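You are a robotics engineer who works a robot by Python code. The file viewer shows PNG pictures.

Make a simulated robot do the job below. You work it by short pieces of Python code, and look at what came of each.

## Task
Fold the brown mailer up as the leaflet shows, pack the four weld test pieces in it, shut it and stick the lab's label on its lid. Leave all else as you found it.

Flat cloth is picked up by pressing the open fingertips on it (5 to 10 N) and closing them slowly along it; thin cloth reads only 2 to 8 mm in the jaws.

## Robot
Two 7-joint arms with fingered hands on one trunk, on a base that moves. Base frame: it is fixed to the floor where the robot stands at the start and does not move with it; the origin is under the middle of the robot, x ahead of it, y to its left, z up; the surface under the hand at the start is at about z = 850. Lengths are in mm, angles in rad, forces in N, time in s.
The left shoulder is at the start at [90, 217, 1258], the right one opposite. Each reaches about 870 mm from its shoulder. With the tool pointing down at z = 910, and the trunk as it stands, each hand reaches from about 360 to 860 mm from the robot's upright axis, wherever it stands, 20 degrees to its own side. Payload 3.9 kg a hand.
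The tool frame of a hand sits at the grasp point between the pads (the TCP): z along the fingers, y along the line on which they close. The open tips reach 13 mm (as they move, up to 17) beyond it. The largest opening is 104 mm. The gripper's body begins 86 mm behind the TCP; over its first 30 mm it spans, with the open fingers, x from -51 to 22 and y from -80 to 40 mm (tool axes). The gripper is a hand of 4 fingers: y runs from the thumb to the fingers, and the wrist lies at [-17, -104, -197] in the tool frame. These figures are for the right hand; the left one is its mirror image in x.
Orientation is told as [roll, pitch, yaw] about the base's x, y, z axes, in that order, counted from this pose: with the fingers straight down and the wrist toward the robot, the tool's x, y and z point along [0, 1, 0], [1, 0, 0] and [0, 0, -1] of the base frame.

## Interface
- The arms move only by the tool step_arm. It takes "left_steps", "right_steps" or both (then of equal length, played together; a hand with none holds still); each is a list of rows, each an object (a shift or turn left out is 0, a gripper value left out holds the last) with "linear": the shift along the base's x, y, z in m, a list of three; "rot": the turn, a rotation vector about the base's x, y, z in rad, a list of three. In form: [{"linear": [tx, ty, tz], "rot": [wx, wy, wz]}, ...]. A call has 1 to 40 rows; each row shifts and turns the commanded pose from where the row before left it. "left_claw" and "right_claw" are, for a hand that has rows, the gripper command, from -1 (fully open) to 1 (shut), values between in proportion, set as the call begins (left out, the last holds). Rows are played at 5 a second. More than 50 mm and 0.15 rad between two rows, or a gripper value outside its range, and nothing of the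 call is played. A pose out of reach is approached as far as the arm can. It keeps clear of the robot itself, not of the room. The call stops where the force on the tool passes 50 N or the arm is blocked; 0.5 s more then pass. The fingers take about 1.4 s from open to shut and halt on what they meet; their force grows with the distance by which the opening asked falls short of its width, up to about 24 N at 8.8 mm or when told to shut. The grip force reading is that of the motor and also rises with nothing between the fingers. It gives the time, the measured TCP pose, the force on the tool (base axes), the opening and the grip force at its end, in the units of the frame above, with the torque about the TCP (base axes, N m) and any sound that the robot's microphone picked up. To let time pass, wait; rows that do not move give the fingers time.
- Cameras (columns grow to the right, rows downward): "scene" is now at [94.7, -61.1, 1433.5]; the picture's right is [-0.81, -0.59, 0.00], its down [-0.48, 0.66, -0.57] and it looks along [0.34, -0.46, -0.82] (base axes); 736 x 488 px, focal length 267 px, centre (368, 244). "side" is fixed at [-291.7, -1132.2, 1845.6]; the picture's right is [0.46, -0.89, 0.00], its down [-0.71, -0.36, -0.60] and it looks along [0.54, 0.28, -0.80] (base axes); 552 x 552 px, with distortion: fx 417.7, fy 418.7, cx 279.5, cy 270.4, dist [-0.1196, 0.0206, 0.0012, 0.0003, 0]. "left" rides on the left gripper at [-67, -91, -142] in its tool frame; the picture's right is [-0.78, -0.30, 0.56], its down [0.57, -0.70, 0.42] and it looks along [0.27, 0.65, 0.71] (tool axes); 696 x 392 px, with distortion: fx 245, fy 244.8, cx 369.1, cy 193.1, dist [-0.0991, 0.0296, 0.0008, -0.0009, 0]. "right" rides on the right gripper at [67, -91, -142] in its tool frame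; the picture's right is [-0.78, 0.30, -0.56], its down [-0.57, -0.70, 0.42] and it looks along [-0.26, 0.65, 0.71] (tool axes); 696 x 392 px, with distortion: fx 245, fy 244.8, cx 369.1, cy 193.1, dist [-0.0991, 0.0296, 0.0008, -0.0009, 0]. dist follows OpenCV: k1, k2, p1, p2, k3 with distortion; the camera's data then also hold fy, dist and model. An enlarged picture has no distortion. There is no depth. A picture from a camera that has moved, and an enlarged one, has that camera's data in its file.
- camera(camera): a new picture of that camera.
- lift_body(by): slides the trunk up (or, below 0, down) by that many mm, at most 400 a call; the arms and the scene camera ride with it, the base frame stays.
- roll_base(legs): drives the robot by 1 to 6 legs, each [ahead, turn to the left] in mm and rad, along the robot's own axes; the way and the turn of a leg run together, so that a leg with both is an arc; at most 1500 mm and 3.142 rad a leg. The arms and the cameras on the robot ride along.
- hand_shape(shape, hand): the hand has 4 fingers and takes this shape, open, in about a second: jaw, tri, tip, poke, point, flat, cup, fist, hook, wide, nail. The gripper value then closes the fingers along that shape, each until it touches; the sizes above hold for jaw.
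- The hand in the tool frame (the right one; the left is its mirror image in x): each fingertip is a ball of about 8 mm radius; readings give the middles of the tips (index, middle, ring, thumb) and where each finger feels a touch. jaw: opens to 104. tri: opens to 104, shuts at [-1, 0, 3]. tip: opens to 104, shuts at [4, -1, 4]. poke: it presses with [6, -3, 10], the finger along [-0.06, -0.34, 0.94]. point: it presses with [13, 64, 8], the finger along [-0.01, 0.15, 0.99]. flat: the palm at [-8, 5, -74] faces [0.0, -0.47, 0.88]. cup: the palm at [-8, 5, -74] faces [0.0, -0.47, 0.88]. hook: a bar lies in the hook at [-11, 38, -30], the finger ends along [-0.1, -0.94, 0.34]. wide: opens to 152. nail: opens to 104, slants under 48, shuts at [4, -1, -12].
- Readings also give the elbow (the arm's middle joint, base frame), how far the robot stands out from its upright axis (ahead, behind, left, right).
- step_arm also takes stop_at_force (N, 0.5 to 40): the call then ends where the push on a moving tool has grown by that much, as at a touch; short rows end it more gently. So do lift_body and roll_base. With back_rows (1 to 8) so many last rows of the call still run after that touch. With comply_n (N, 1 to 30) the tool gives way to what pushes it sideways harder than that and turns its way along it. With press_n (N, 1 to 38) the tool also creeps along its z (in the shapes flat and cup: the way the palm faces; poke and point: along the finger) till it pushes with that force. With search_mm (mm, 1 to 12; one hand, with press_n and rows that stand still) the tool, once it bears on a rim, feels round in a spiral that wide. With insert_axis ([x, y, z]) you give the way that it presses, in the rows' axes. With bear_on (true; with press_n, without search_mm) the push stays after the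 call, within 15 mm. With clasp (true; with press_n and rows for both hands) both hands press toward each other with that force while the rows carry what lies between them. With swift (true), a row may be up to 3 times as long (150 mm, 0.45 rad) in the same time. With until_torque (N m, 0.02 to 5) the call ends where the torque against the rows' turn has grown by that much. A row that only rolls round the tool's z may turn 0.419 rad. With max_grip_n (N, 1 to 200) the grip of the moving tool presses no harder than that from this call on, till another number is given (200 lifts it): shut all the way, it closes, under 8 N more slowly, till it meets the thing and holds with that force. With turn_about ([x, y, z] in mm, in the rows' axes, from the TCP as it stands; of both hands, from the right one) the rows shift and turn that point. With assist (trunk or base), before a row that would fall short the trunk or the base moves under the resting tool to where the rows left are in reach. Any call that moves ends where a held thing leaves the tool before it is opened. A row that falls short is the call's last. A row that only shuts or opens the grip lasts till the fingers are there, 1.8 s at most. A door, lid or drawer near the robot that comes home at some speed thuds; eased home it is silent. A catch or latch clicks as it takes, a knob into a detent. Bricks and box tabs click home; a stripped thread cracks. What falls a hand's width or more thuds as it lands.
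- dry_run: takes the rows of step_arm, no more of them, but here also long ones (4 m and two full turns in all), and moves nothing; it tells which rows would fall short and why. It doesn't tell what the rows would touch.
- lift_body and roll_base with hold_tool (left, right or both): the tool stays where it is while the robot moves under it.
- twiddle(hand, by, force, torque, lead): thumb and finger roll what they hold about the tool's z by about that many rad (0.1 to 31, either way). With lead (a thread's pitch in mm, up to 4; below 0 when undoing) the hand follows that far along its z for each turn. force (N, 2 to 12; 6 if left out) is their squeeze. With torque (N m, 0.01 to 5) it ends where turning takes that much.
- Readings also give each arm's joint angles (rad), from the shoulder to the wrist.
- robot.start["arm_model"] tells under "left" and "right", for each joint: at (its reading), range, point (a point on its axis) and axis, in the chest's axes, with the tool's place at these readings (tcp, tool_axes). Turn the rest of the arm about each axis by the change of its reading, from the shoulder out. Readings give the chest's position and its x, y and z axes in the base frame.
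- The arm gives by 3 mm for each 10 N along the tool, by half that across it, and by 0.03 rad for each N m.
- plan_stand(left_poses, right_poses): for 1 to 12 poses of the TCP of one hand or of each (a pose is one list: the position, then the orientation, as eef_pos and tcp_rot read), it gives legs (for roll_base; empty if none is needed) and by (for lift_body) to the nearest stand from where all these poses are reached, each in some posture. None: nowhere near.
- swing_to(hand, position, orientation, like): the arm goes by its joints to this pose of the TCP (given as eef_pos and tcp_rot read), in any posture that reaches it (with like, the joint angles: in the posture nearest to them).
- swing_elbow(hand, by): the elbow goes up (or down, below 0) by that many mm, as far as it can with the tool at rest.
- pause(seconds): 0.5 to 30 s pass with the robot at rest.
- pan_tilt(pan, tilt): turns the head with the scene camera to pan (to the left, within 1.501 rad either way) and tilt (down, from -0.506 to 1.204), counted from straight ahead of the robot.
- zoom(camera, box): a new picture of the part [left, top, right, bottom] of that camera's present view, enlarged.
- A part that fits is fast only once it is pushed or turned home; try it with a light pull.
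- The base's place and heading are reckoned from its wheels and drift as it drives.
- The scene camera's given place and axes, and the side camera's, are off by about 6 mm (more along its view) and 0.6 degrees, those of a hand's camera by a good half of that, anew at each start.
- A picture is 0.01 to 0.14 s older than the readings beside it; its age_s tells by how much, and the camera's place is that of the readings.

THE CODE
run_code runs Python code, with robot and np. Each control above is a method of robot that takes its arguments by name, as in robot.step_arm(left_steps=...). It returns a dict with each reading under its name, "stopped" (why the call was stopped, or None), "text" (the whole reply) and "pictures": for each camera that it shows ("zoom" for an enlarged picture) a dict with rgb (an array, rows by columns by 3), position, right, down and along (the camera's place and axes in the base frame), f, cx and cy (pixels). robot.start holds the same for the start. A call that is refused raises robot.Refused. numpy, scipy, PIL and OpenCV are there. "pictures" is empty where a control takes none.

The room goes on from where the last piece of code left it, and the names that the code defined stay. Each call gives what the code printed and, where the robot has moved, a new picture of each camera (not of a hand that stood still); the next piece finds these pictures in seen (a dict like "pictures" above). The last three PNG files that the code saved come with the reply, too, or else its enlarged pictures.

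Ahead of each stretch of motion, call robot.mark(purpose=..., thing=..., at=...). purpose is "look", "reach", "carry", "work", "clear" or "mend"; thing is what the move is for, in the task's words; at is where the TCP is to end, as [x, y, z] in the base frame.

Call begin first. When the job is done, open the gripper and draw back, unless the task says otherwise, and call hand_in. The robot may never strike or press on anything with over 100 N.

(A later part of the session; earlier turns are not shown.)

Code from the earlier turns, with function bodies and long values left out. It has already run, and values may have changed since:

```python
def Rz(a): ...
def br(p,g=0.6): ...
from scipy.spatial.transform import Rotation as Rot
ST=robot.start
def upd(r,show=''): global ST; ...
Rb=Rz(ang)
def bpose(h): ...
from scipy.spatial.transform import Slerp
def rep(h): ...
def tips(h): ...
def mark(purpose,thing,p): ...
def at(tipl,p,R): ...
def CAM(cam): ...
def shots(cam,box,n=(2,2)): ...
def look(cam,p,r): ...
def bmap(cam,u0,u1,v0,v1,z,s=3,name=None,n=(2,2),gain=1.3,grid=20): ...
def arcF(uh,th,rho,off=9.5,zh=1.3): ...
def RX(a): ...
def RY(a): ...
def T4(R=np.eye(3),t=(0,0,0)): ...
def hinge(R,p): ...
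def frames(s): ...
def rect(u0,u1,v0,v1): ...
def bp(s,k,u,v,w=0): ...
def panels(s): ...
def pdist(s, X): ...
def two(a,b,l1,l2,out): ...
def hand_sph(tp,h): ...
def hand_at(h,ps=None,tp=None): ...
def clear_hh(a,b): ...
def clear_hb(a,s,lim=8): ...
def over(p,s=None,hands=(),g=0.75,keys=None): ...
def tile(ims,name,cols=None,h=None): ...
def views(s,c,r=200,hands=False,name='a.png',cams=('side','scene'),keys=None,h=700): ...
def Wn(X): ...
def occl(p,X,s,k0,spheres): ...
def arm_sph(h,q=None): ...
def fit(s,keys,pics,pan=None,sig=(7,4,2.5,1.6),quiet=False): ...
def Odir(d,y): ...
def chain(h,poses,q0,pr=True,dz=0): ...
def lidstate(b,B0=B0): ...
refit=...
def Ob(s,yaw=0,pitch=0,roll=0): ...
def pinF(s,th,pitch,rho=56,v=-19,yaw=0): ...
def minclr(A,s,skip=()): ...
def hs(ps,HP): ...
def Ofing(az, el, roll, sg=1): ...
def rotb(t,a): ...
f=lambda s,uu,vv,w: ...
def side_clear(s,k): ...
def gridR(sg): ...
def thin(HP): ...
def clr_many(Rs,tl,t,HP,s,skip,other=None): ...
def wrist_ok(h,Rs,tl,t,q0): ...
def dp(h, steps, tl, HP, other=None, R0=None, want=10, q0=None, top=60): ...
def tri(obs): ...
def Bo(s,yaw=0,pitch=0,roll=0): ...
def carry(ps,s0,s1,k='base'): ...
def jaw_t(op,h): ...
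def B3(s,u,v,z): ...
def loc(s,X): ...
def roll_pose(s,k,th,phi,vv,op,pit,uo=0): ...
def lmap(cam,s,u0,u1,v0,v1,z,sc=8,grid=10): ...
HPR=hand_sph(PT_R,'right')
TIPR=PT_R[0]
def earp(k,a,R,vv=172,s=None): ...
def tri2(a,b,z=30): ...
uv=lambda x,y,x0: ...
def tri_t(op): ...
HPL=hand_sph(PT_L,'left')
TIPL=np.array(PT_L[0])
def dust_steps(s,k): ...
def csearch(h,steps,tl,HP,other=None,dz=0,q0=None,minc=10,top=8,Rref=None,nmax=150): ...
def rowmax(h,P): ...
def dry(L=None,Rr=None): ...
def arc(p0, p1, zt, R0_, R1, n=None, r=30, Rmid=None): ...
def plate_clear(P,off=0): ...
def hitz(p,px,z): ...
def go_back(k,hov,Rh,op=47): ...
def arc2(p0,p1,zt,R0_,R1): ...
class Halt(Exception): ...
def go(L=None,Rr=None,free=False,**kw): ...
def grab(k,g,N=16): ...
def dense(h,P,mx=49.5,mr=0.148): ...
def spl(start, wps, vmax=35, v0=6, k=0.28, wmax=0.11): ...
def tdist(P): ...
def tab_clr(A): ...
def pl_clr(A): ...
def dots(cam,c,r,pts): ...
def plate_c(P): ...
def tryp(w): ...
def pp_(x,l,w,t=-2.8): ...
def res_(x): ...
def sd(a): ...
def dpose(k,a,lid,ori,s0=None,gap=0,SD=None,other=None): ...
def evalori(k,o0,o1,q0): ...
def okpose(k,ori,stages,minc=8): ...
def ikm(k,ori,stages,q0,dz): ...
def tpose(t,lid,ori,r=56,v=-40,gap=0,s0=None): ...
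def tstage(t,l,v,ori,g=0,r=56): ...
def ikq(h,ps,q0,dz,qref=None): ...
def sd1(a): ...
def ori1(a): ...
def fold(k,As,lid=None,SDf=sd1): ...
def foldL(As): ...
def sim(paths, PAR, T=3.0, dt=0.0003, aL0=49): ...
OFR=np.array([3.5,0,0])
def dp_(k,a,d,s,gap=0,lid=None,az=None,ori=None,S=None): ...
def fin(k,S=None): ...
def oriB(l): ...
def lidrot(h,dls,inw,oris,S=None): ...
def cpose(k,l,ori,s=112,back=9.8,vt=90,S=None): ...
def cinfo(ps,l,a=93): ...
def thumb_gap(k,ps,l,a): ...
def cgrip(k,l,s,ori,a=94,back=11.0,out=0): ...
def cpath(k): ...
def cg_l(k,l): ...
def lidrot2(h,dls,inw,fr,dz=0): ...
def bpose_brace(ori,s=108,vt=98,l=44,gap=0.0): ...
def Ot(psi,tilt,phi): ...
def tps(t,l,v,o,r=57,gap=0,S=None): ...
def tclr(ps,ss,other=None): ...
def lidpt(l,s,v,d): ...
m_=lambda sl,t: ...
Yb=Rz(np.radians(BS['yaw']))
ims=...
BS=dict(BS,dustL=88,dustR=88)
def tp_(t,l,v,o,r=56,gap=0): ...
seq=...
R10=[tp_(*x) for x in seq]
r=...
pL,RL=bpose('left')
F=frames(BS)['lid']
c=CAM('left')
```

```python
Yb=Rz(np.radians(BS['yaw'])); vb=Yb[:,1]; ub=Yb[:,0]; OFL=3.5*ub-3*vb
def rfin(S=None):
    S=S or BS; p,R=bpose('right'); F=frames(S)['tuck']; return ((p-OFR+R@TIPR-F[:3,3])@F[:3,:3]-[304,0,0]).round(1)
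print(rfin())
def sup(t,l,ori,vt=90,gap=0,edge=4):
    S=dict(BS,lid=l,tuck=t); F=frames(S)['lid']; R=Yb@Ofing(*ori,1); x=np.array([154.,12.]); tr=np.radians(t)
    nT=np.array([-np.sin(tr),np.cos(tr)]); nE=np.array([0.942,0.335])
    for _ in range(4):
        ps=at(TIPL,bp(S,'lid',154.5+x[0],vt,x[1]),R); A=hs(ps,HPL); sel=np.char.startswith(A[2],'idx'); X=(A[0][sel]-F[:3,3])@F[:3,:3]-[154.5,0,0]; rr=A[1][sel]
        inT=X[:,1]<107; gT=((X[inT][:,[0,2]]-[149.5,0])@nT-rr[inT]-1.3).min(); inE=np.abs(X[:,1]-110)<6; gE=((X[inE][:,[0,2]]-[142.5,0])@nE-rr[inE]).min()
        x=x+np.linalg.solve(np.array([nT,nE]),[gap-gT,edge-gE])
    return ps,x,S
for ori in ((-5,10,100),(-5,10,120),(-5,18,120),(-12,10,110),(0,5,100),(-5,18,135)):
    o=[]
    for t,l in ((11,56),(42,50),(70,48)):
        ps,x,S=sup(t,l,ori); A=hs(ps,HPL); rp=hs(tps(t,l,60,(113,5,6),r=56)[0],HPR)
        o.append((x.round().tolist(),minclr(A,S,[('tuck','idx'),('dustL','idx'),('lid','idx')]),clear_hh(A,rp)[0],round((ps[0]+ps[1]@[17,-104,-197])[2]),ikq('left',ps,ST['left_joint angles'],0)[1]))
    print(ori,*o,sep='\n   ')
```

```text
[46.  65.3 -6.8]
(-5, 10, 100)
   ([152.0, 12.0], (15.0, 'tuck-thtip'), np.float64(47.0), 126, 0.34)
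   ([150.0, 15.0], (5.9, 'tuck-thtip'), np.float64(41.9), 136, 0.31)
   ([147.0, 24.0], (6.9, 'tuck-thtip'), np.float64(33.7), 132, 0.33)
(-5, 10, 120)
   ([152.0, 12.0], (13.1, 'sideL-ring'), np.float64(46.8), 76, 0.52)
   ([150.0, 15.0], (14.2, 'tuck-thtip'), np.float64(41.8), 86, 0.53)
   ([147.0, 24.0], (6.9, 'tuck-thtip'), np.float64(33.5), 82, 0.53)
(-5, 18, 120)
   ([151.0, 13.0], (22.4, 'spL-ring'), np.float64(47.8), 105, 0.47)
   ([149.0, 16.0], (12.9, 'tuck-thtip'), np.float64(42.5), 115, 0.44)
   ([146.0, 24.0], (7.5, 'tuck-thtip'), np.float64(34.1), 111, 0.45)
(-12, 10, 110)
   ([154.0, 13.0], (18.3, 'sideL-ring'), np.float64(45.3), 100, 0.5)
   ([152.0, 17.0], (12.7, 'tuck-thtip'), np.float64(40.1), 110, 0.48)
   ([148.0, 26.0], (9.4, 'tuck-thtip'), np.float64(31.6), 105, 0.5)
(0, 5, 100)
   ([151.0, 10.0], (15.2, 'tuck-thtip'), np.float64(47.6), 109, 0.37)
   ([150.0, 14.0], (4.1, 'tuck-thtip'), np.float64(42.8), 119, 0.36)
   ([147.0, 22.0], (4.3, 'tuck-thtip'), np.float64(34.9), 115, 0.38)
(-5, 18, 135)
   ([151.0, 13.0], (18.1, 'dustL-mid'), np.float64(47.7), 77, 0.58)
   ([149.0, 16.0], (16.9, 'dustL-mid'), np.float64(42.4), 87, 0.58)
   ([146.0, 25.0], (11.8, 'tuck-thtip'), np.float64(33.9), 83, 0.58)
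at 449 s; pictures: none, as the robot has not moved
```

```python
oS=(-10,17,118); pL,RL=bpose('left'); s0=sup(11,56,oS,gap=2)[0]; s0=(s0[0]+OFL,s0[1]); slL=Slerp([0,1],Rot.from_matrix([RL,s0[1]]))
La=spl((pL,RL),[at(TIPL,bp(BS,'lid',154.5+137,93,46)+OFL,m_(slL,0.3)),s0],vmax=16,v0=7,k=0.4,wmax=0.1)
seq=[(17,55,48,65),(26,53.5,50,65),(36,52,52,65),(47,50.5,54,64),(58,49,55,62),(66,48,56,58),(72,47.5,56,54)]
Lb=[(lambda x:(x[0]+OFL,x[1]))(sup(t,l,oS,gap=-1)[0]) for t,l,r_,v in seq]
Rb_=[tp_(t,l,v,(np.interp(t,[11,50,78],[114,112,101]),5,np.interp(t,[11,50,78],[6,8,18])),r=r_,gap=-1.5) for t,l,r_,v in seq]
for x in La: A=hs((x[0]-OFL,x[1]),HPL); print(x[0].round(),clear_hb(A,BS,10))
for (t,l,_,_),x,y in zip(seq,Lb,Rb_): S=dict(BS,lid=l,tuck=t); print(x[0].round(),y[0].round(),clear_hb(hs((x[0]-OFL,x[1]),HPL),S,10),tclr((y[0]-OFR,y[1]),S))
RR0=[bpose('right')]*len(La)
if dry(La+Lb,RR0+Rb_):
    mark('mend','tuck flap of the mailer',Lb[-1][0])
    r=go(La,None); print(r.get('left_touch'))
    tile([br(CAM('left'),0.6),br(look('left',bp(BS,'lid',304,105,5),45),0.5)],'a.png',2,h=520)
```

```text
[-149.   41.   77.] ['dustL-idx -1', 'dustL-idxtip 8']
[-151.   43.   83.] ['dustL-idx 3']
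[-151.   46.   89.] ['dustL-idx 5']
[-149.   50.   95.] ['dustL-idx 6']
[-146.   54.  101.] ['dustL-idx 6']
[-142.   57.  105.] ['lid-idx 5', 'tuck-idx 4', 'tuck-idxtip 9', 'dustL-idx 5']
[-138.   59.  108.] ['lid-idx 0', 'lid-idxtip 6', 'tuck-idx -1', 'tuck-idxtip 5', 'dustL-idx 3']
[-136.   60.  112.] [-67. -24. 183.] ['lid-idx -2', 'lid-idxtip 4', 'tuck-idx -3', 'tuck-idxtip 2', 'dustL-idx 3'] (23.4, 'tuck-thtip')
[-135.   60.  115.] [-70. -24. 181.] ['lid-idx -1', 'lid-idxtip 5', 'tuck-idx -3', 'tuck-idxtip 2', 'dustL-idx 3'] (23.3, 'tuck-thtip')
[-133.   60.  117.] [-72. -25. 177.] ['lid-idx 0', 'lid-idxtip 6', 'tuck-idx -3', 'tuck-idxtip 2', 'dustL-idx 3'] (21.3, 'tuck-th')
[-131.   61.  118.] [-72. -27. 171.] ['lid-idx 2', 'lid-idxtip 8', 'tuck-idx -3', 'tuck-idxtip 2', 'dustL-idx 3'] (18.2, 'tuck-th')
[-130.   61.  119.] [-72. -31. 166.] ['lid-idx 5', 'tuck-idx -3', 'tuck-idxtip 1', 'dustL-idx 3'] (16.1, 'tuck-th')
[-130.   61.  118.] [-71. -36. 162.] ['lid-idx 7', 'tuck-idx -2', 'tuck-idxtip 1', 'tuck-thtip 10', 'dustL-idx 3'] (15.1, 'tuck-th')
[-130.   61.  116.] [-70. -41. 158.] ['tuck-idx -2', 'tuck-idxtip 1', 'tuck-thtip 10', 'dustL-idx 3'] (14.6, 'tuck-th')
['every row is in reach']
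  > left_touch: [[-18.5, 65.4, -15.9], -, -, -]
  > right_touch: [[18.1, 68.5, 7.0], -, -, -]
left t=451 pos [-139.6   59.8  107.3] ypr [ -6.9 -26.6 -71.1] F [-1.2  0.9 -1.8] T [-0.03  0.03  0.02] open 96.0 grip 0.0 q [-0.62  0.48 -0.13  2.02  2.2  -0.88 -0.9 ]
[[-18.5, 65.4, -15.9], None, None, None]
at 451 s; pictures: scene, left, side, a.png
```

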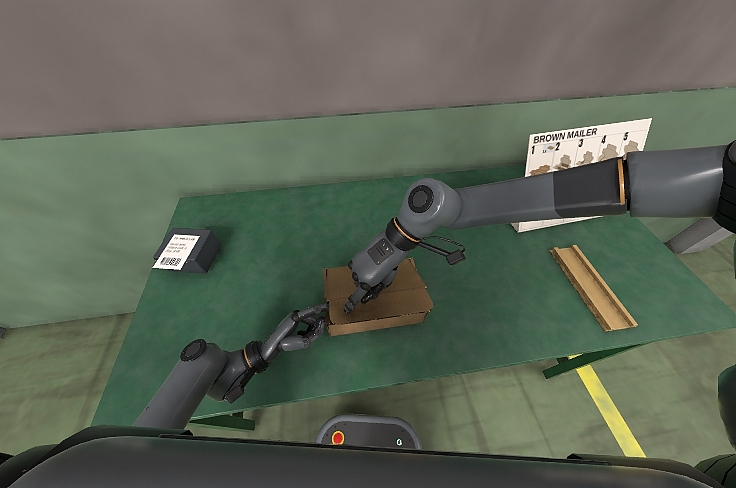

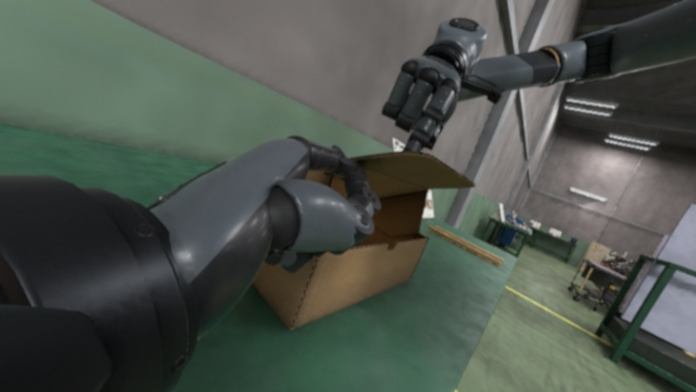

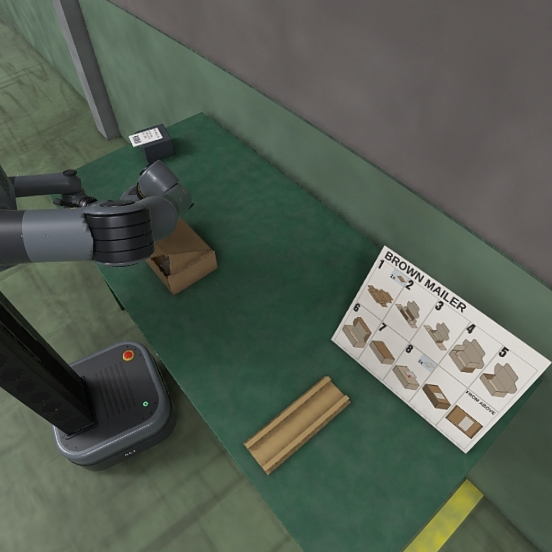

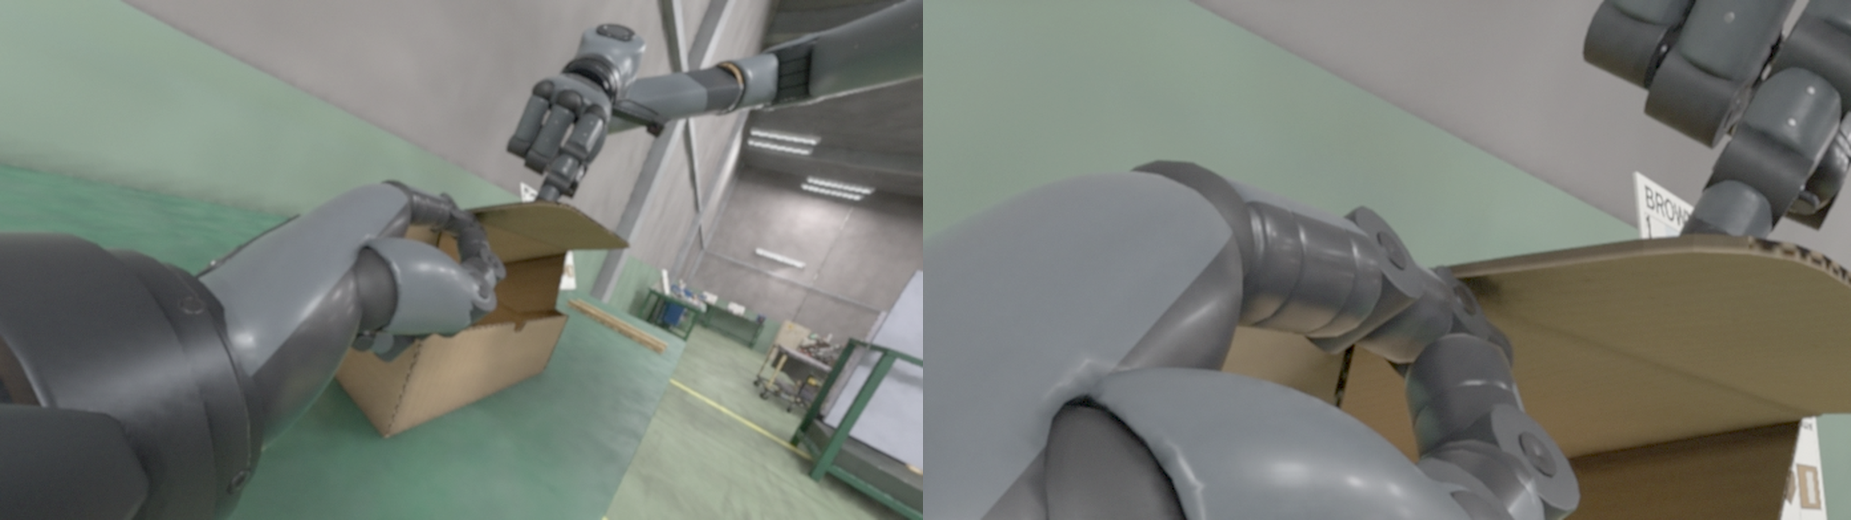

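```python
mark('work','tuck flap of the mailer',Rb_[-1][0])
r=go(Lb,Rb_); print(r.get('left_touch'),r.get('right_touch'),r.get('heard'))
refit(['u','v','yaw','lid','tuck'],s=dict(BS,lid=48,tuck=70),c=[-25,-25,130],r=200,h=800,hands=False,cams=('side','scene'))
print(rfin())
```

```text
> left_touch: [[-18.2, 63.7, -12.7], -, -, -]
  > right_touch: [[14.6, 67.6, 3.1], -, -, -]
left t=453 pos [-129.7   59.8  114.7] ypr [ -7. -26. -71.] F [-0.9 -1.7 -7.6] T [ 0.09  0.31 -0.08] open 0.2 grip 0.0 q [-0.6   0.5  -0.13  2.04  2.18 -0.86 -0.86]
right t=453 pos [-72.7 -39.1 161.9] ypr [115.8  -1.8 -16.6] F [-0.3  1.9  6.5] T [ 0.44  0.3  -0.1 ] open 0.3 grip 0.0 q [ 1.46  1.08 -1.96  2.02 -0.85  0.34  1.51]
[[-18.2, 63.7, -12.7], None, None, None] [[14.6, 67.6, 3.1], None, None, None] None
{'u': -11.9, 'v': -28.2, 'yaw': 12.0, 'lid': 52.0, 'tuck': 52.2} n 937 med 0.6
[47.2 60.7 -4.6]
at 453 s; pictures: scene, right, left, side, a.png
```

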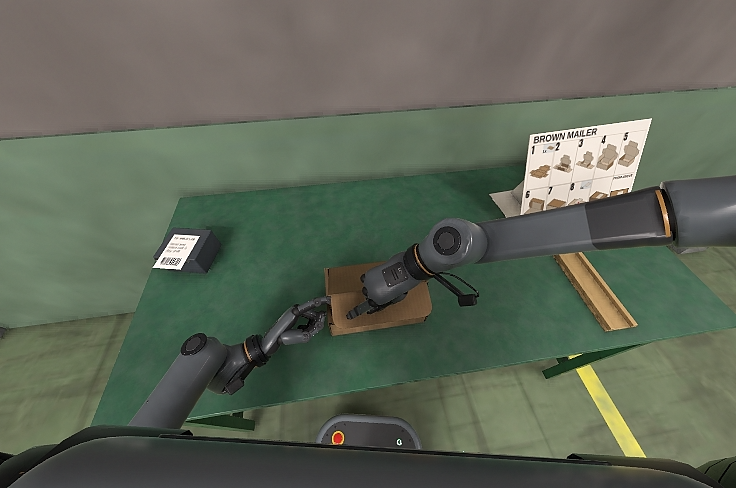

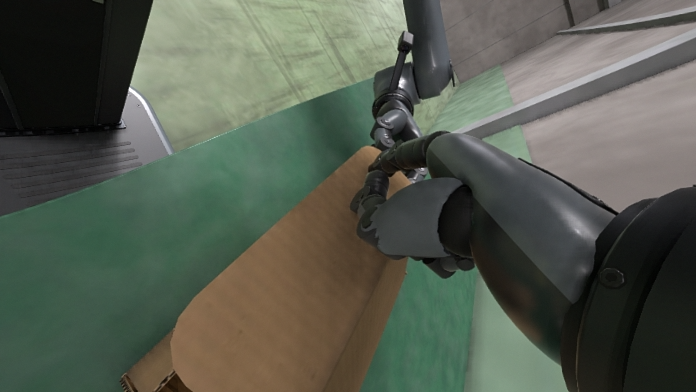

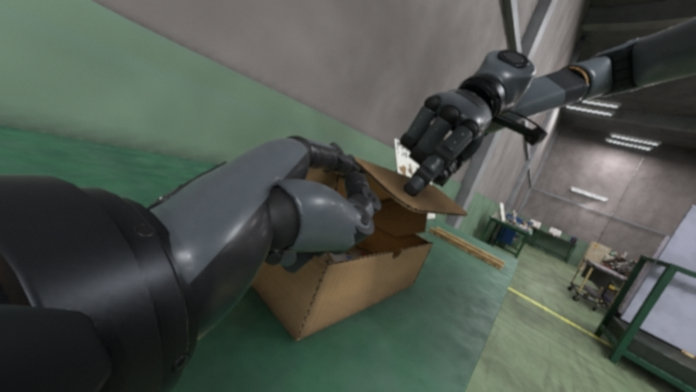

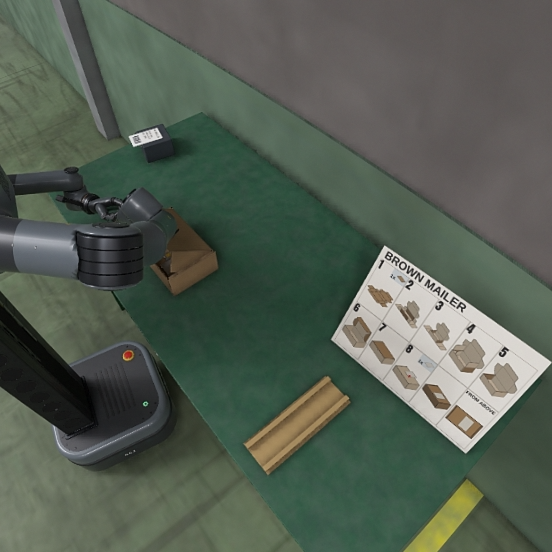

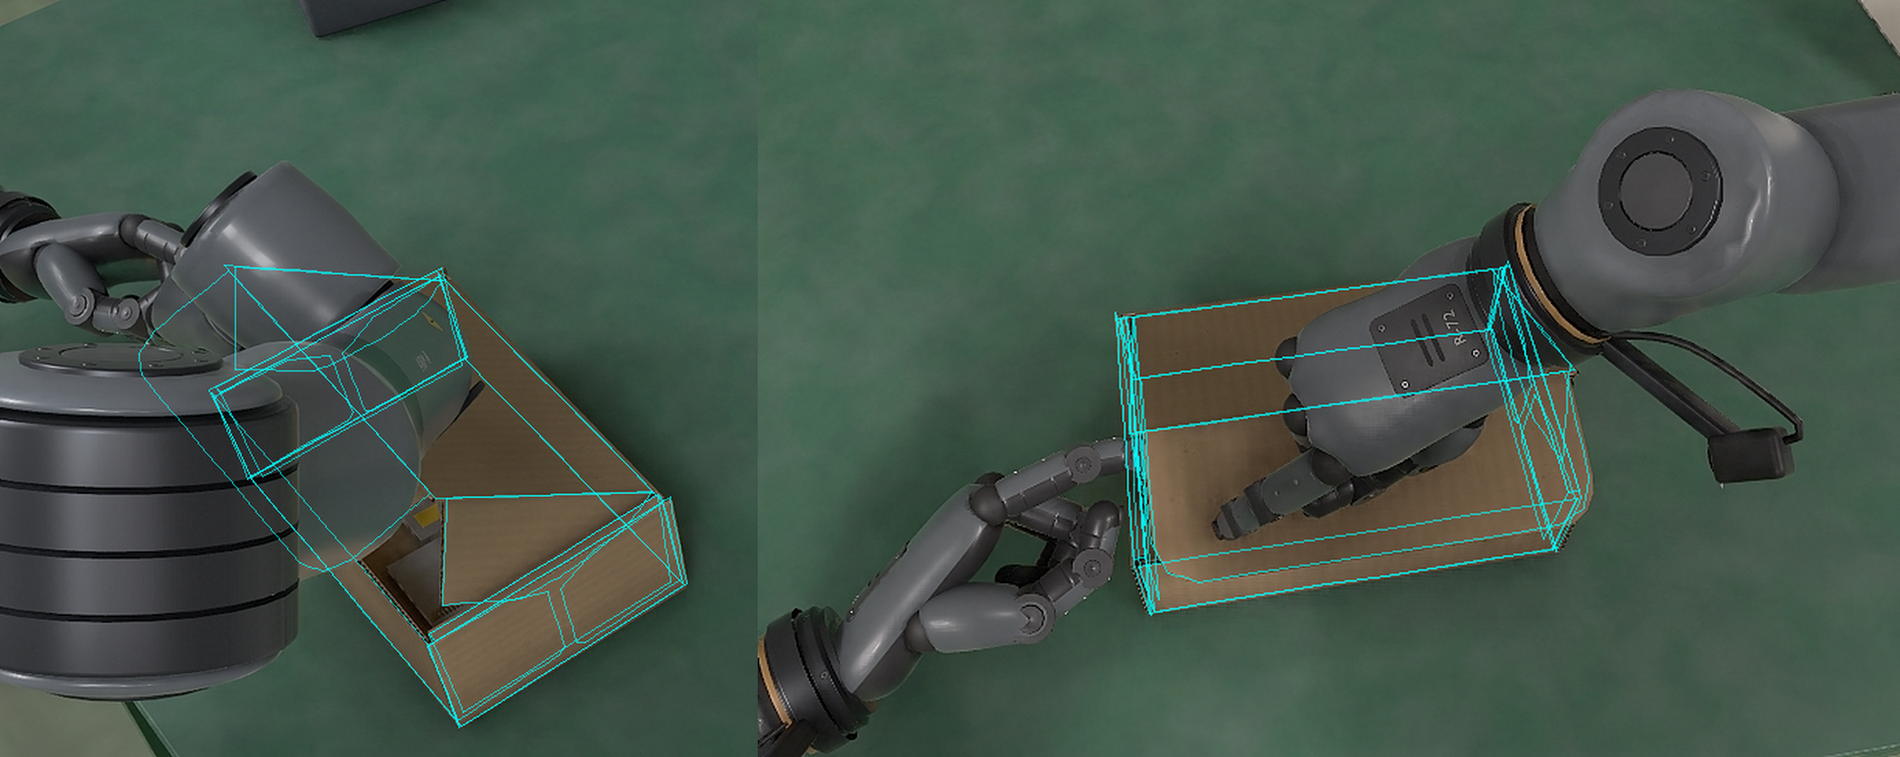

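```python
Yb=Rz(np.radians(BS['yaw'])); vb=Yb[:,1]; ub=Yb[:,0]
pL,RL=bpose('left'); pR,RR_=bpose('right')
l0=sup(52,52,oS)[0][0]; xr0=bp(BS,'tuck',304+48,60,-9.3); xr=pR+RR_@TIPR
seq=[(59,51.5,51,58,(101,5,20)),(66,51,54,55,(99,5,23)),(72,50.5,56,51,(97,5,26)),(77,50,57,48,(95,5,29))]
Lc=[(pL+sup(t,l,oS)[0][0]-l0,RL) for t,l,r_,v,o in seq]
Rc_=[at(TIPR,xr+bp(dict(BS,lid=l,tuck=t),'tuck',304+r_,v,-9.3)-xr0,Ot(*o)) for t,l,r_,v,o in seq]
F=frames(dict(BS,lid=51))['lid']; dE=F[:3,:3]@[-0.30,0,0.954]; e0=Lc[-1][0]
Lc+=[(e0+7*dE+1*vb,RL),(e0+14*dE+7*vb,RL),(e0+17*dE+20*vb,RL),(e0+17*dE+34*vb,RL)]
Rc_+=[Rc_[-1]]*4
print([x[0].round() for x in [(pL,)]+Lc]); print([x[0].round() for x in [(pR,)]+Rc_])
for (t,l,*_),x,y in zip(seq+[(74,53)]*4,Lc,Rc_): S=dict(BS,lid=l,tuck=t); print(clear_hb(hs((x[0]-OFL,x[1]),HPL),S,10),tclr((y[0]-OFR,y[1]),S),clear_hb(hs((y[0]-OFR,y[1]),HPR),S,14))
dry(Lc,Rc_)
```

```text
[array([-130.,   60.,  115.]), array([-130.,   60.,  114.]), array([-130.,   60.,  112.]), array([-130.,   60.,  110.]), array([-131.,   60.,  108.]), array([-133.,   60.,  101.]), array([-137.,   65.,   94.]), array([-141.,   78.,   92.]), array([-144.,   92.,   92.])]
[array([-73., -39., 162.]), array([-75., -43., 158.]), array([-77., -47., 153.]), array([-77., -52., 148.]), array([-76., -55., 145.]), array([-76., -55., 145.]), array([-76., -55., 145.]), array([-76., -55., 145.]), array([-76., -55., 145.])]
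['lid-idx 2', 'lid-idxtip 8', 'tuck-idx -0', 'tuck-idxtip 2', 'dustL-idx -1'] (14.8, 'tuck-th') ['tuck-idx 4', 'tuck-idxtip -5']
['lid-idx 5', 'tuck-idx 0', 'tuck-idxtip 3', 'dustL-idx -1'] (14.3, 'tuck-th') ['tuck-idx 4', 'tuck-idxtip -5']
['lid-idx 8', 'tuck-idx 1', 'tuck-idxtip 3', 'dustL-idx -1'] (14.2, 'tuck-th') ['tuck-idx 4', 'tuck-idxtip -5']
['tuck-idx 2', 'tuck-idxtip 3', 'dustL-idx -1'] (14.4, 'tuck-th') ['tuck-idx 4', 'tuck-idxtip -5']
['tuck-idx 3', 'tuck-idxtip 5', 'dustL-idx -3'] (16.4, 'tuck-th') ['tuck-idx 6', 'tuck-idxtip -3']
['tuck-idx 7', 'tuck-idxtip 8', 'dustL-idx -1', 'dustL-idxtip 6'] (16.4, 'tuck-th') ['tuck-idx 6', 'tuck-idxtip -3']
['dustL-idx 4', 'dustL-idxtip -0'] (16.4, 'tuck-th') ['tuck-idx 6', 'tuck-idxtip -3']
['dustL-idxtip 8'] (16.4, 'tuck-th') ['tuck-idx 6', 'tuck-idxtip -3']
['every row is in reach']
at 453 s; pictures: scene, side
```

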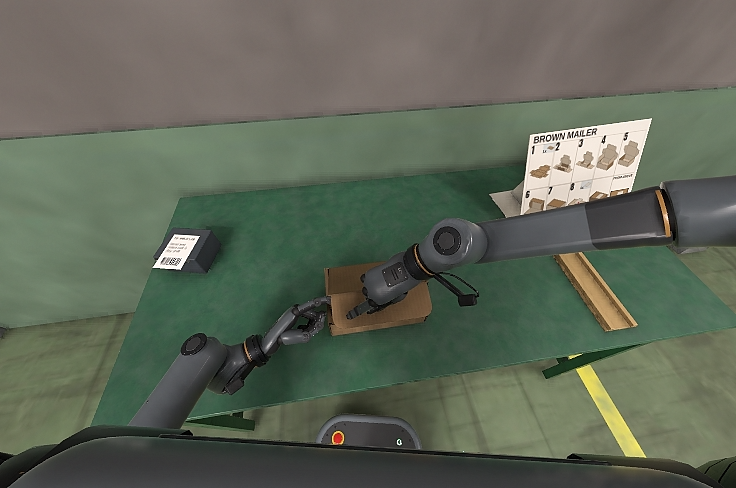

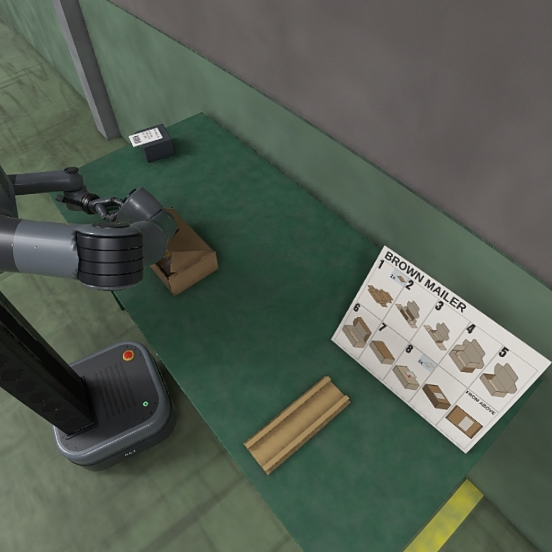

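```python
nE=F[:3,:3]@[0.942,0,0.335]
Lc=[(x[0]+nE*k,x[1]) for x,k in zip(Lc,(1,2,2,2,3.5,4,4,4))]
mark('work','tuck flap of the mailer',Rc_[-1][0])
r=go(Lc,Rc_); print(r.get('left_touch'),r.get('right_touch'),r.get('heard'))
refit(['u','v','yaw','lid','tuck'],s=dict(BS,lid=53,tuck=72),c=[-25,-25,120],r=200,h=800,hands=False,cams=('side','scene'))
print(rfin())
```

```text
> right_touch: [[13.4, 60.3, 6.7], -, -, -]
left t=456 pos [-146.9   90.1   92.9] ypr [ -7.1 -26.7 -70.6] F [0.9 0.3 0.4] T [ 0.03 -0.01  0.01] open 96.0 grip 0.0 q [-0.62  0.49 -0.06  1.94  2.25 -0.98 -0.94]
right t=456 pos [-75.7 -58.1 140.3] ypr [108.9  -1.3 -29.3] F [-1.7 -1.8  1.7] T [0.08 0.06 0.13] open 95.9 grip 0.1 q [ 1.5   1.13 -2.15  2.14 -1.07 -0.05  1.58]
None [[13.4, 60.3, 6.7], None, None, None] None
{'u': -0.3, 'v': -29.8, 'yaw': 11.1, 'lid': 60.2, 'tuck': 84.4} n 1069 med 0.6
[ 38.   48.3 -29.4]
at 456 s; pictures: scene, right, left, side, a.png
```

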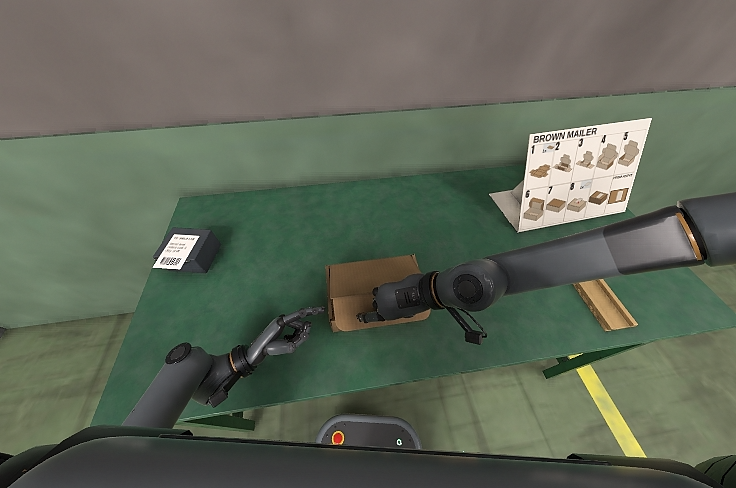

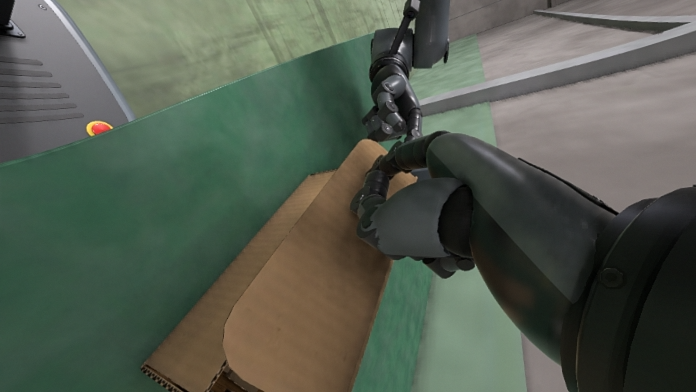

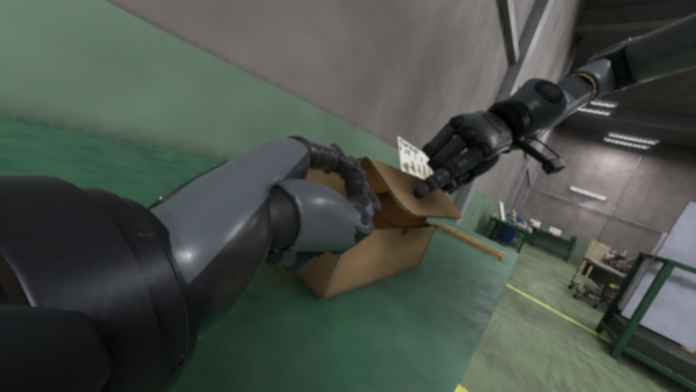

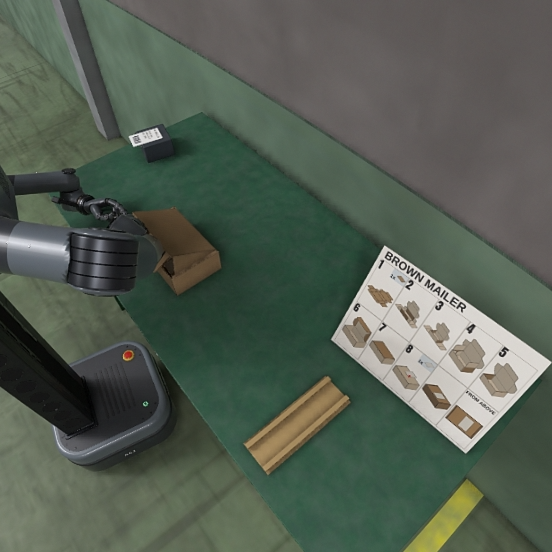

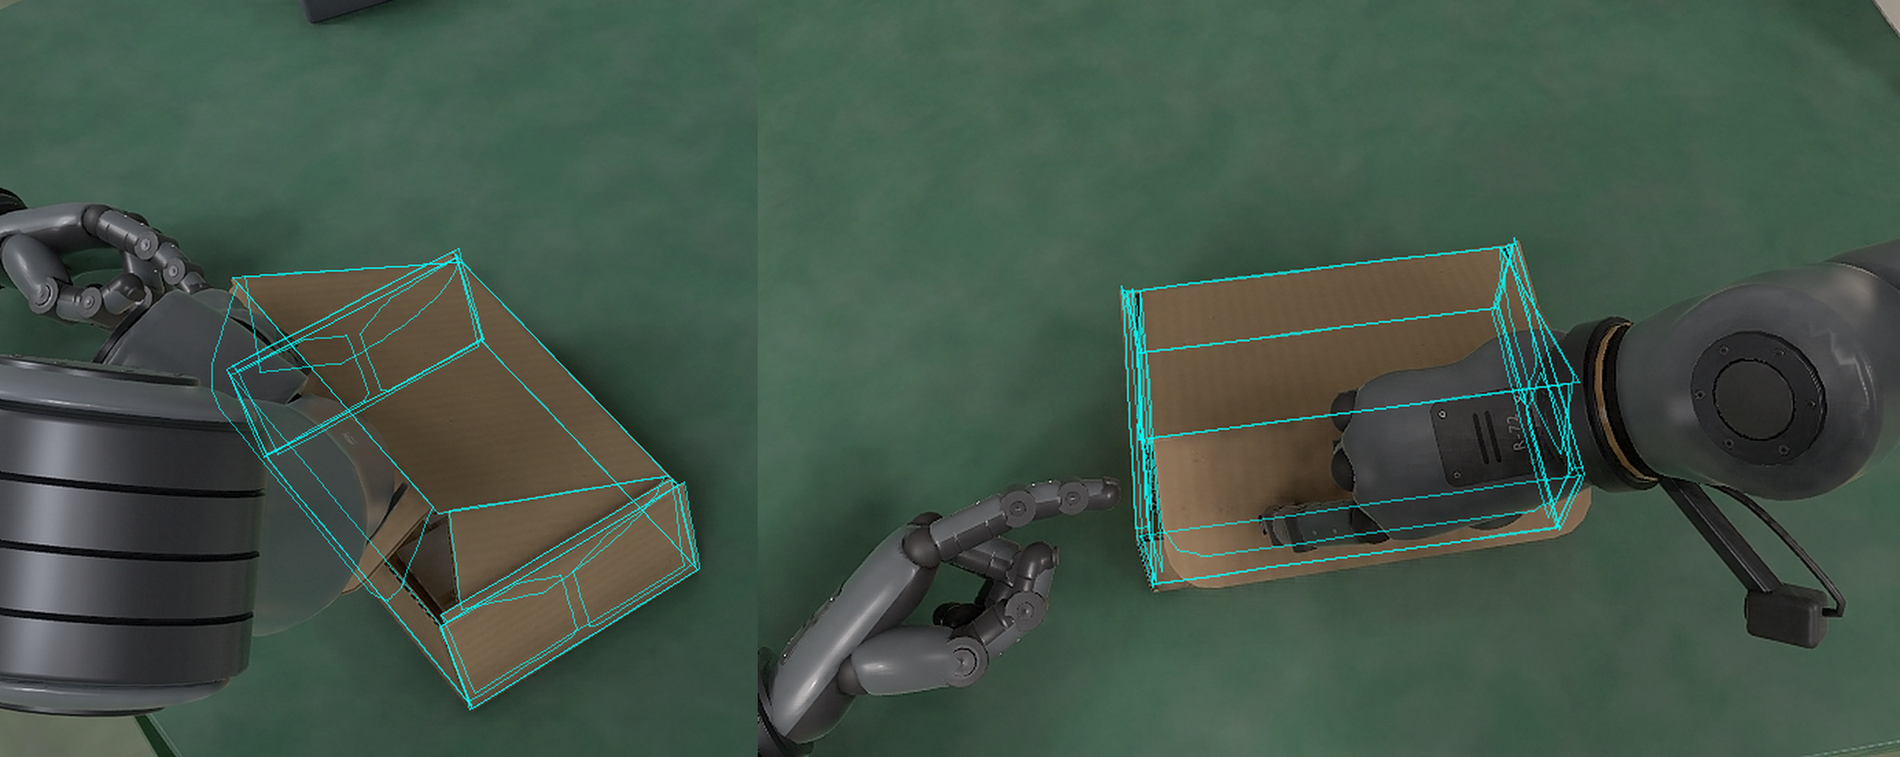

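```python
refit(['u','v','yaw','lid','tuck'],s=dict(BS,lid=60.5,tuck=52),c=[-25,-25,120],r=200,h=700,hands=False,cams=('side','scene','right'))
print(rfin())
r=upd(robot.pause(seconds=1.0)); Fb=Rb.T@np.array(r['right_mean force']); Ft=frames(BS)['tuck'][:3,:3].T@Fb; print(Fb.round(2),Ft.round(2))
rr=rfin()[0]; t_=np.radians(BS['tuck']); print('M tuck',-Ft[2]*rr/1e3,'M lid',-Ft[2]*(rr+149.5*np.cos(t_))/1e3-Ft[0]*0.1495*np.sin(t_))
```

```text
{'u': -0.9, 'v': -30.1, 'yaw': 11.2, 'lid': 60.1, 'tuck': 55.4} n 1372 med 0.7
[47.1 48.6 -6.7]
  > right_touch: [[13.2, 62.2, 6.0], -, -, -]
[-1.2  -1.58  1.58] [ 0.6  -1.31 -2.08]
M tuck 0.0973128038576657 M lid 0.19992011587898367
at 457 s; pictures: scene, side, a.png
```

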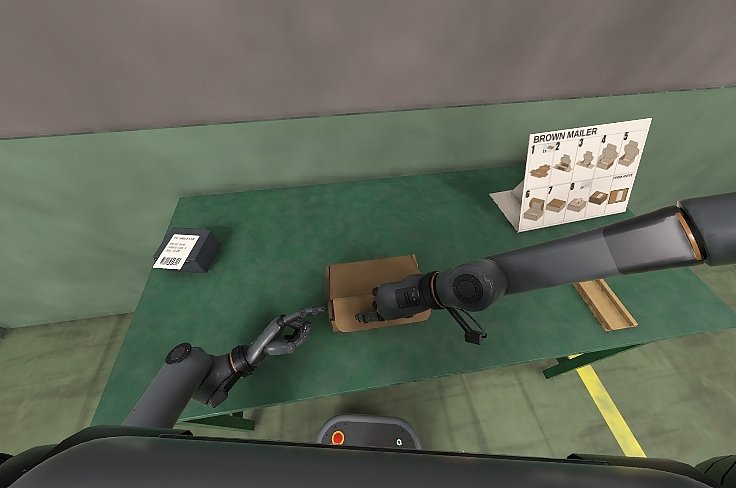

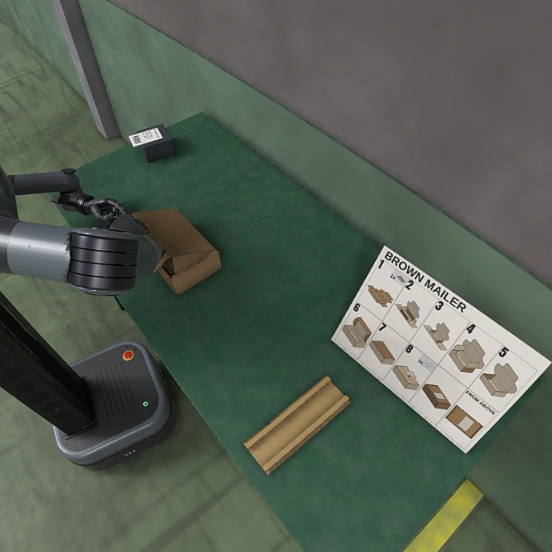

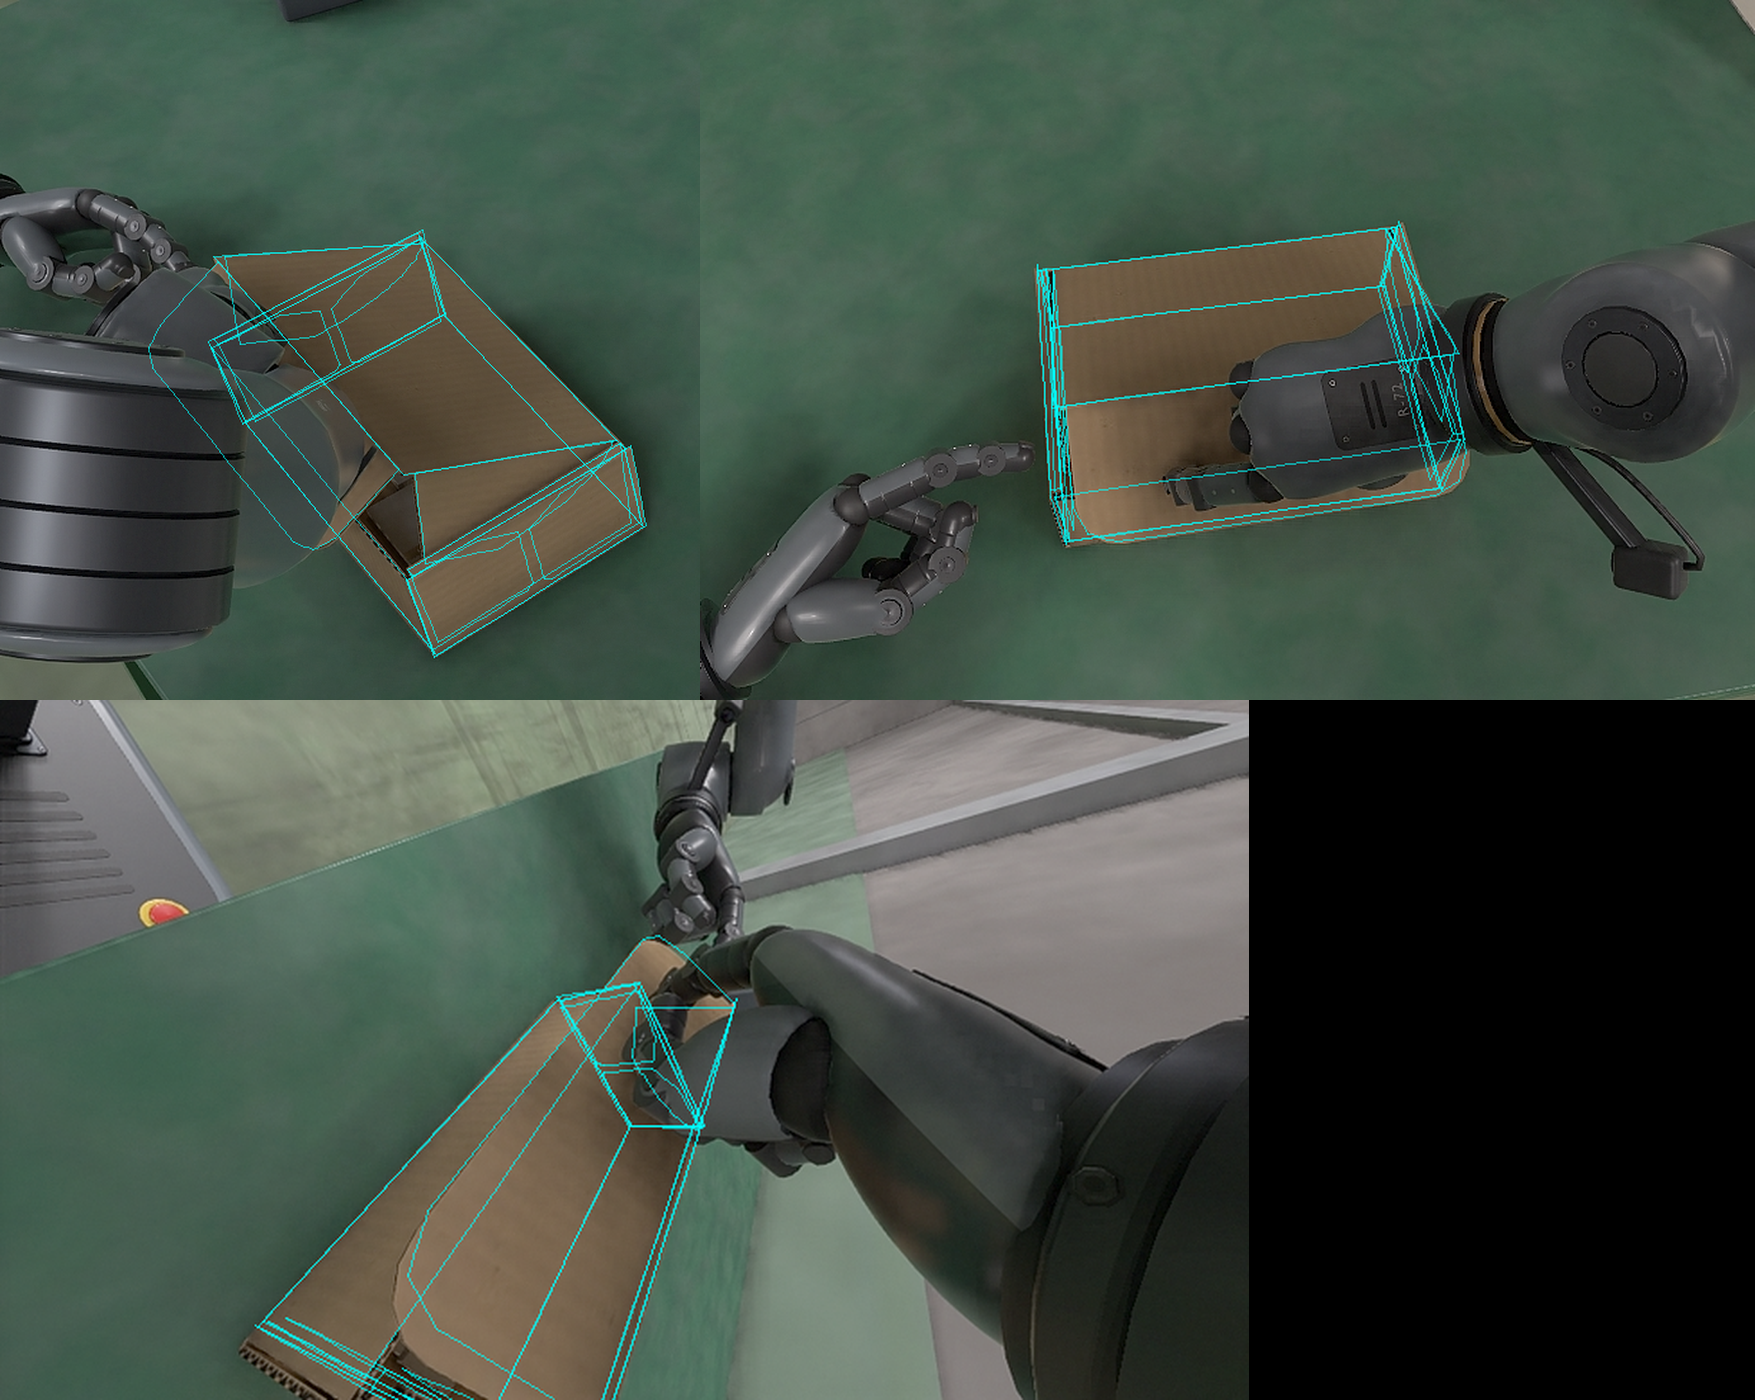

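```python
Yb=Rz(np.radians(BS['yaw'])); vb=Yb[:,1]; ub=Yb[:,0]; OFL=3.5*ub-3*vb
def bstop(ori,v=88,z=62,gap=0): return at(TIPL,bp(BS,'back',76.5+z-1.3,v,-9.3-gap),Yb@Ofing(*ori,1))
res=[]
for az in (-30,-15,0):
    for el in (25,40,55,70):
        for roll in (130,150,170,190,210):
            ps=bstop((az,el,roll)); A=hs(ps,HPL); m=minclr(A,BS,[('back','idx'),('ebL','idx')]); sel=A[2]=='idx'; dd=(pdist(BS,A[0][sel])['back']-A[1][sel]-1.3).min()
            wz=(ps[0]+ps[1]@[17,-104,-197])
            if m[0]>=6 and dd>-1 and wz[2]>85:
                q,mg=ikq('left',ps,ST['left_joint angles'],0)
                if mg>0.15: print((az,el,roll),m,round(dd,1),wz.round(),mg,round(np.degrees(Rot.from_matrix(ps[1]@bpose('left')[1].T).magnitude())),q.round(2))
```

```text
at 457 s; pictures: none, as the robot has not moved
```

```python
for v,z in ((92,64),(100,66)):
  for az in (-25,-10,0):
    for el in (25,45,65):
        o=[]
        for roll in (130,160,190):
            ps=bstop((az,el,roll),v=v,z=z); A=hs(ps,HPL); m=minclr(A,BS,[('back','idx'),('ebL','idx'),('inL','idx'),('sideL','idx'),('spL','idx'),('lid','idx'),('dustL','idx'),('base','idx')]); sel=A[2]=='idx'; dd=min((pdist(BS,A[0][sel])[k]-A[1][sel]-1.3).min() for k in ('back','sideL','spL'))
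            o.append((m,round(float(dd),1),round((ps[0]+ps[1]@[17,-104,-197])[2]),ikq('left',ps,ST['left_joint angles'],0)[1]))
        print(v,az,el,*o)
```

```text
92 -25 25 ((-21.5, 'table-wrist'), 3.3, 28, 0.55) ((-54.8, 'table-wrist'), 3.5, -5, -1) ((-50.8, 'table-cam'), 3.7, 3, -1)
92 -25 45 ((3.3, 'sideL-thtip'), 2.6, 111, 0.85) ((7.7, 'sideL-thtip'), 2.8, 85, 0.37) ((18.0, 'sideL-thtip'), 3.0, 91, -1)
92 -25 65 ((-0.2, 'sideL-thtip'), 1.6, 187, 0.8) ((6.4, 'sideL-thtip'), 1.8, 172, 0.66) ((17.6, 'sideL-thtip'), 1.9, 175, 0.31)
92 -10 25 ((-21.5, 'table-wrist'), -1.9, 28, 0.72) ((-54.8, 'table-wrist'), -0.0, -5, -1) ((-50.8, 'table-cam'), 1.5, 3, -1)
92 -10 45 ((-1.6, 'sideL-thtip'), -2.5, 111, 0.89) ((4.6, 'sideL-thtip'), -0.6, 85, 0.7) ((10.9, 'sideL-thtip'), 1.3, 91, -1)
92 -10 65 ((-5.3, 'sideL-thtip'), 0.5, 187, 0.61) ((3.3, 'sideL-thtip'), 0.7, 172, 0.93) ((10.4, 'sideL-thtip'), 0.9, 175, 0.55)
92 0 25 ((-21.5, 'table-wrist'), -6.1, 28, 0.72) ((-54.8, 'table-wrist'), -4.1, -5, 0.52) ((-50.8, 'table-cam'), -2.6, 3, -1)
92 0 45 ((-6.2, 'sideL-thtip'), -5.3, 111, 0.74) ((2.5, 'sideL-thtip'), -4.9, 85, 0.88) ((7.0, 'sideL-thtip'), -2.3, 91, 0.51)
92 0 65 ((-8.8, 'spL-thtip'), -0.4, 187, 0.53) ((1.1, 'sideL-thtip'), -0.1, 172, 0.8) ((6.5, 'sideL-thtip'), 0.1, 175, 0.73)
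100 -25 25 ((-19.5, 'table-wrist'), 3.3, 30, 0.54) ((-52.8, 'table-wrist'), 3.5, -3, -1) ((-48.8, 'table-cam'), 3.7, 5, -1)
100 -25 45 ((11.3, 'sideL-thtip'), 2.5, 113, 0.84) ((15.0, 'sideL-thtip'), 2.8, 87, 0.36) ((21.8, 'sideL-thtip'), 3.0, 93, -1)
100 -25 65 ((7.9, 'spL-thtip'), 1.6, 189, 0.8) ((13.6, 'sideL-thtip'), 1.8, 174, 0.64) ((21.3, 'sideL-thtip'), 1.9, 177, 0.3)
100 -10 25 ((-19.5, 'table-wrist'), -1.0, 30, 0.72) ((-52.8, 'table-wrist'), -0.3, -3, -1) ((-48.8, 'table-cam'), 0.1, 5, -1)
100 -10 45 ((6.4, 'sideL-thtip'), -2.6, 113, 0.88) ((12.6, 'sideL-thtip'), -1.2, 87, 0.69) ((16.9, 'sideL-thtip'), 0.5, 93, -1)
100 -10 65 ((2.8, 'spL-thtip'), 0.5, 189, 0.61) ((11.3, 'sideL-thtip'), 0.7, 174, 0.91) ((16.4, 'sideL-thtip'), 0.9, 177, 0.54)
100 0 25 ((-19.5, 'table-wrist'), -4.5, 30, 0.72) ((-52.8, 'table-wrist'), -3.2, -3, 0.52) ((-48.8, 'table-cam'), -2.8, 5, -1)
100 0 45 ((1.8, 'sideL-thtip'), -5.8, 113, 0.74) ((10.5, 'sideL-thtip'), -4.7, 87, 0.88) ((14.4, 'sideL-thtip'), -3.1, 93, 0.5)
100 0 65 ((-1.8, 'spL-thtip'), -0.3, 189, 0.52) ((9.1, 'sideL-thtip'), -0.1, 174, 0.79) ((13.9, 'sideL-thtip'), 0.1, 177, 0.71)
at 457 s; pictures: none, as the robot has not moved
```

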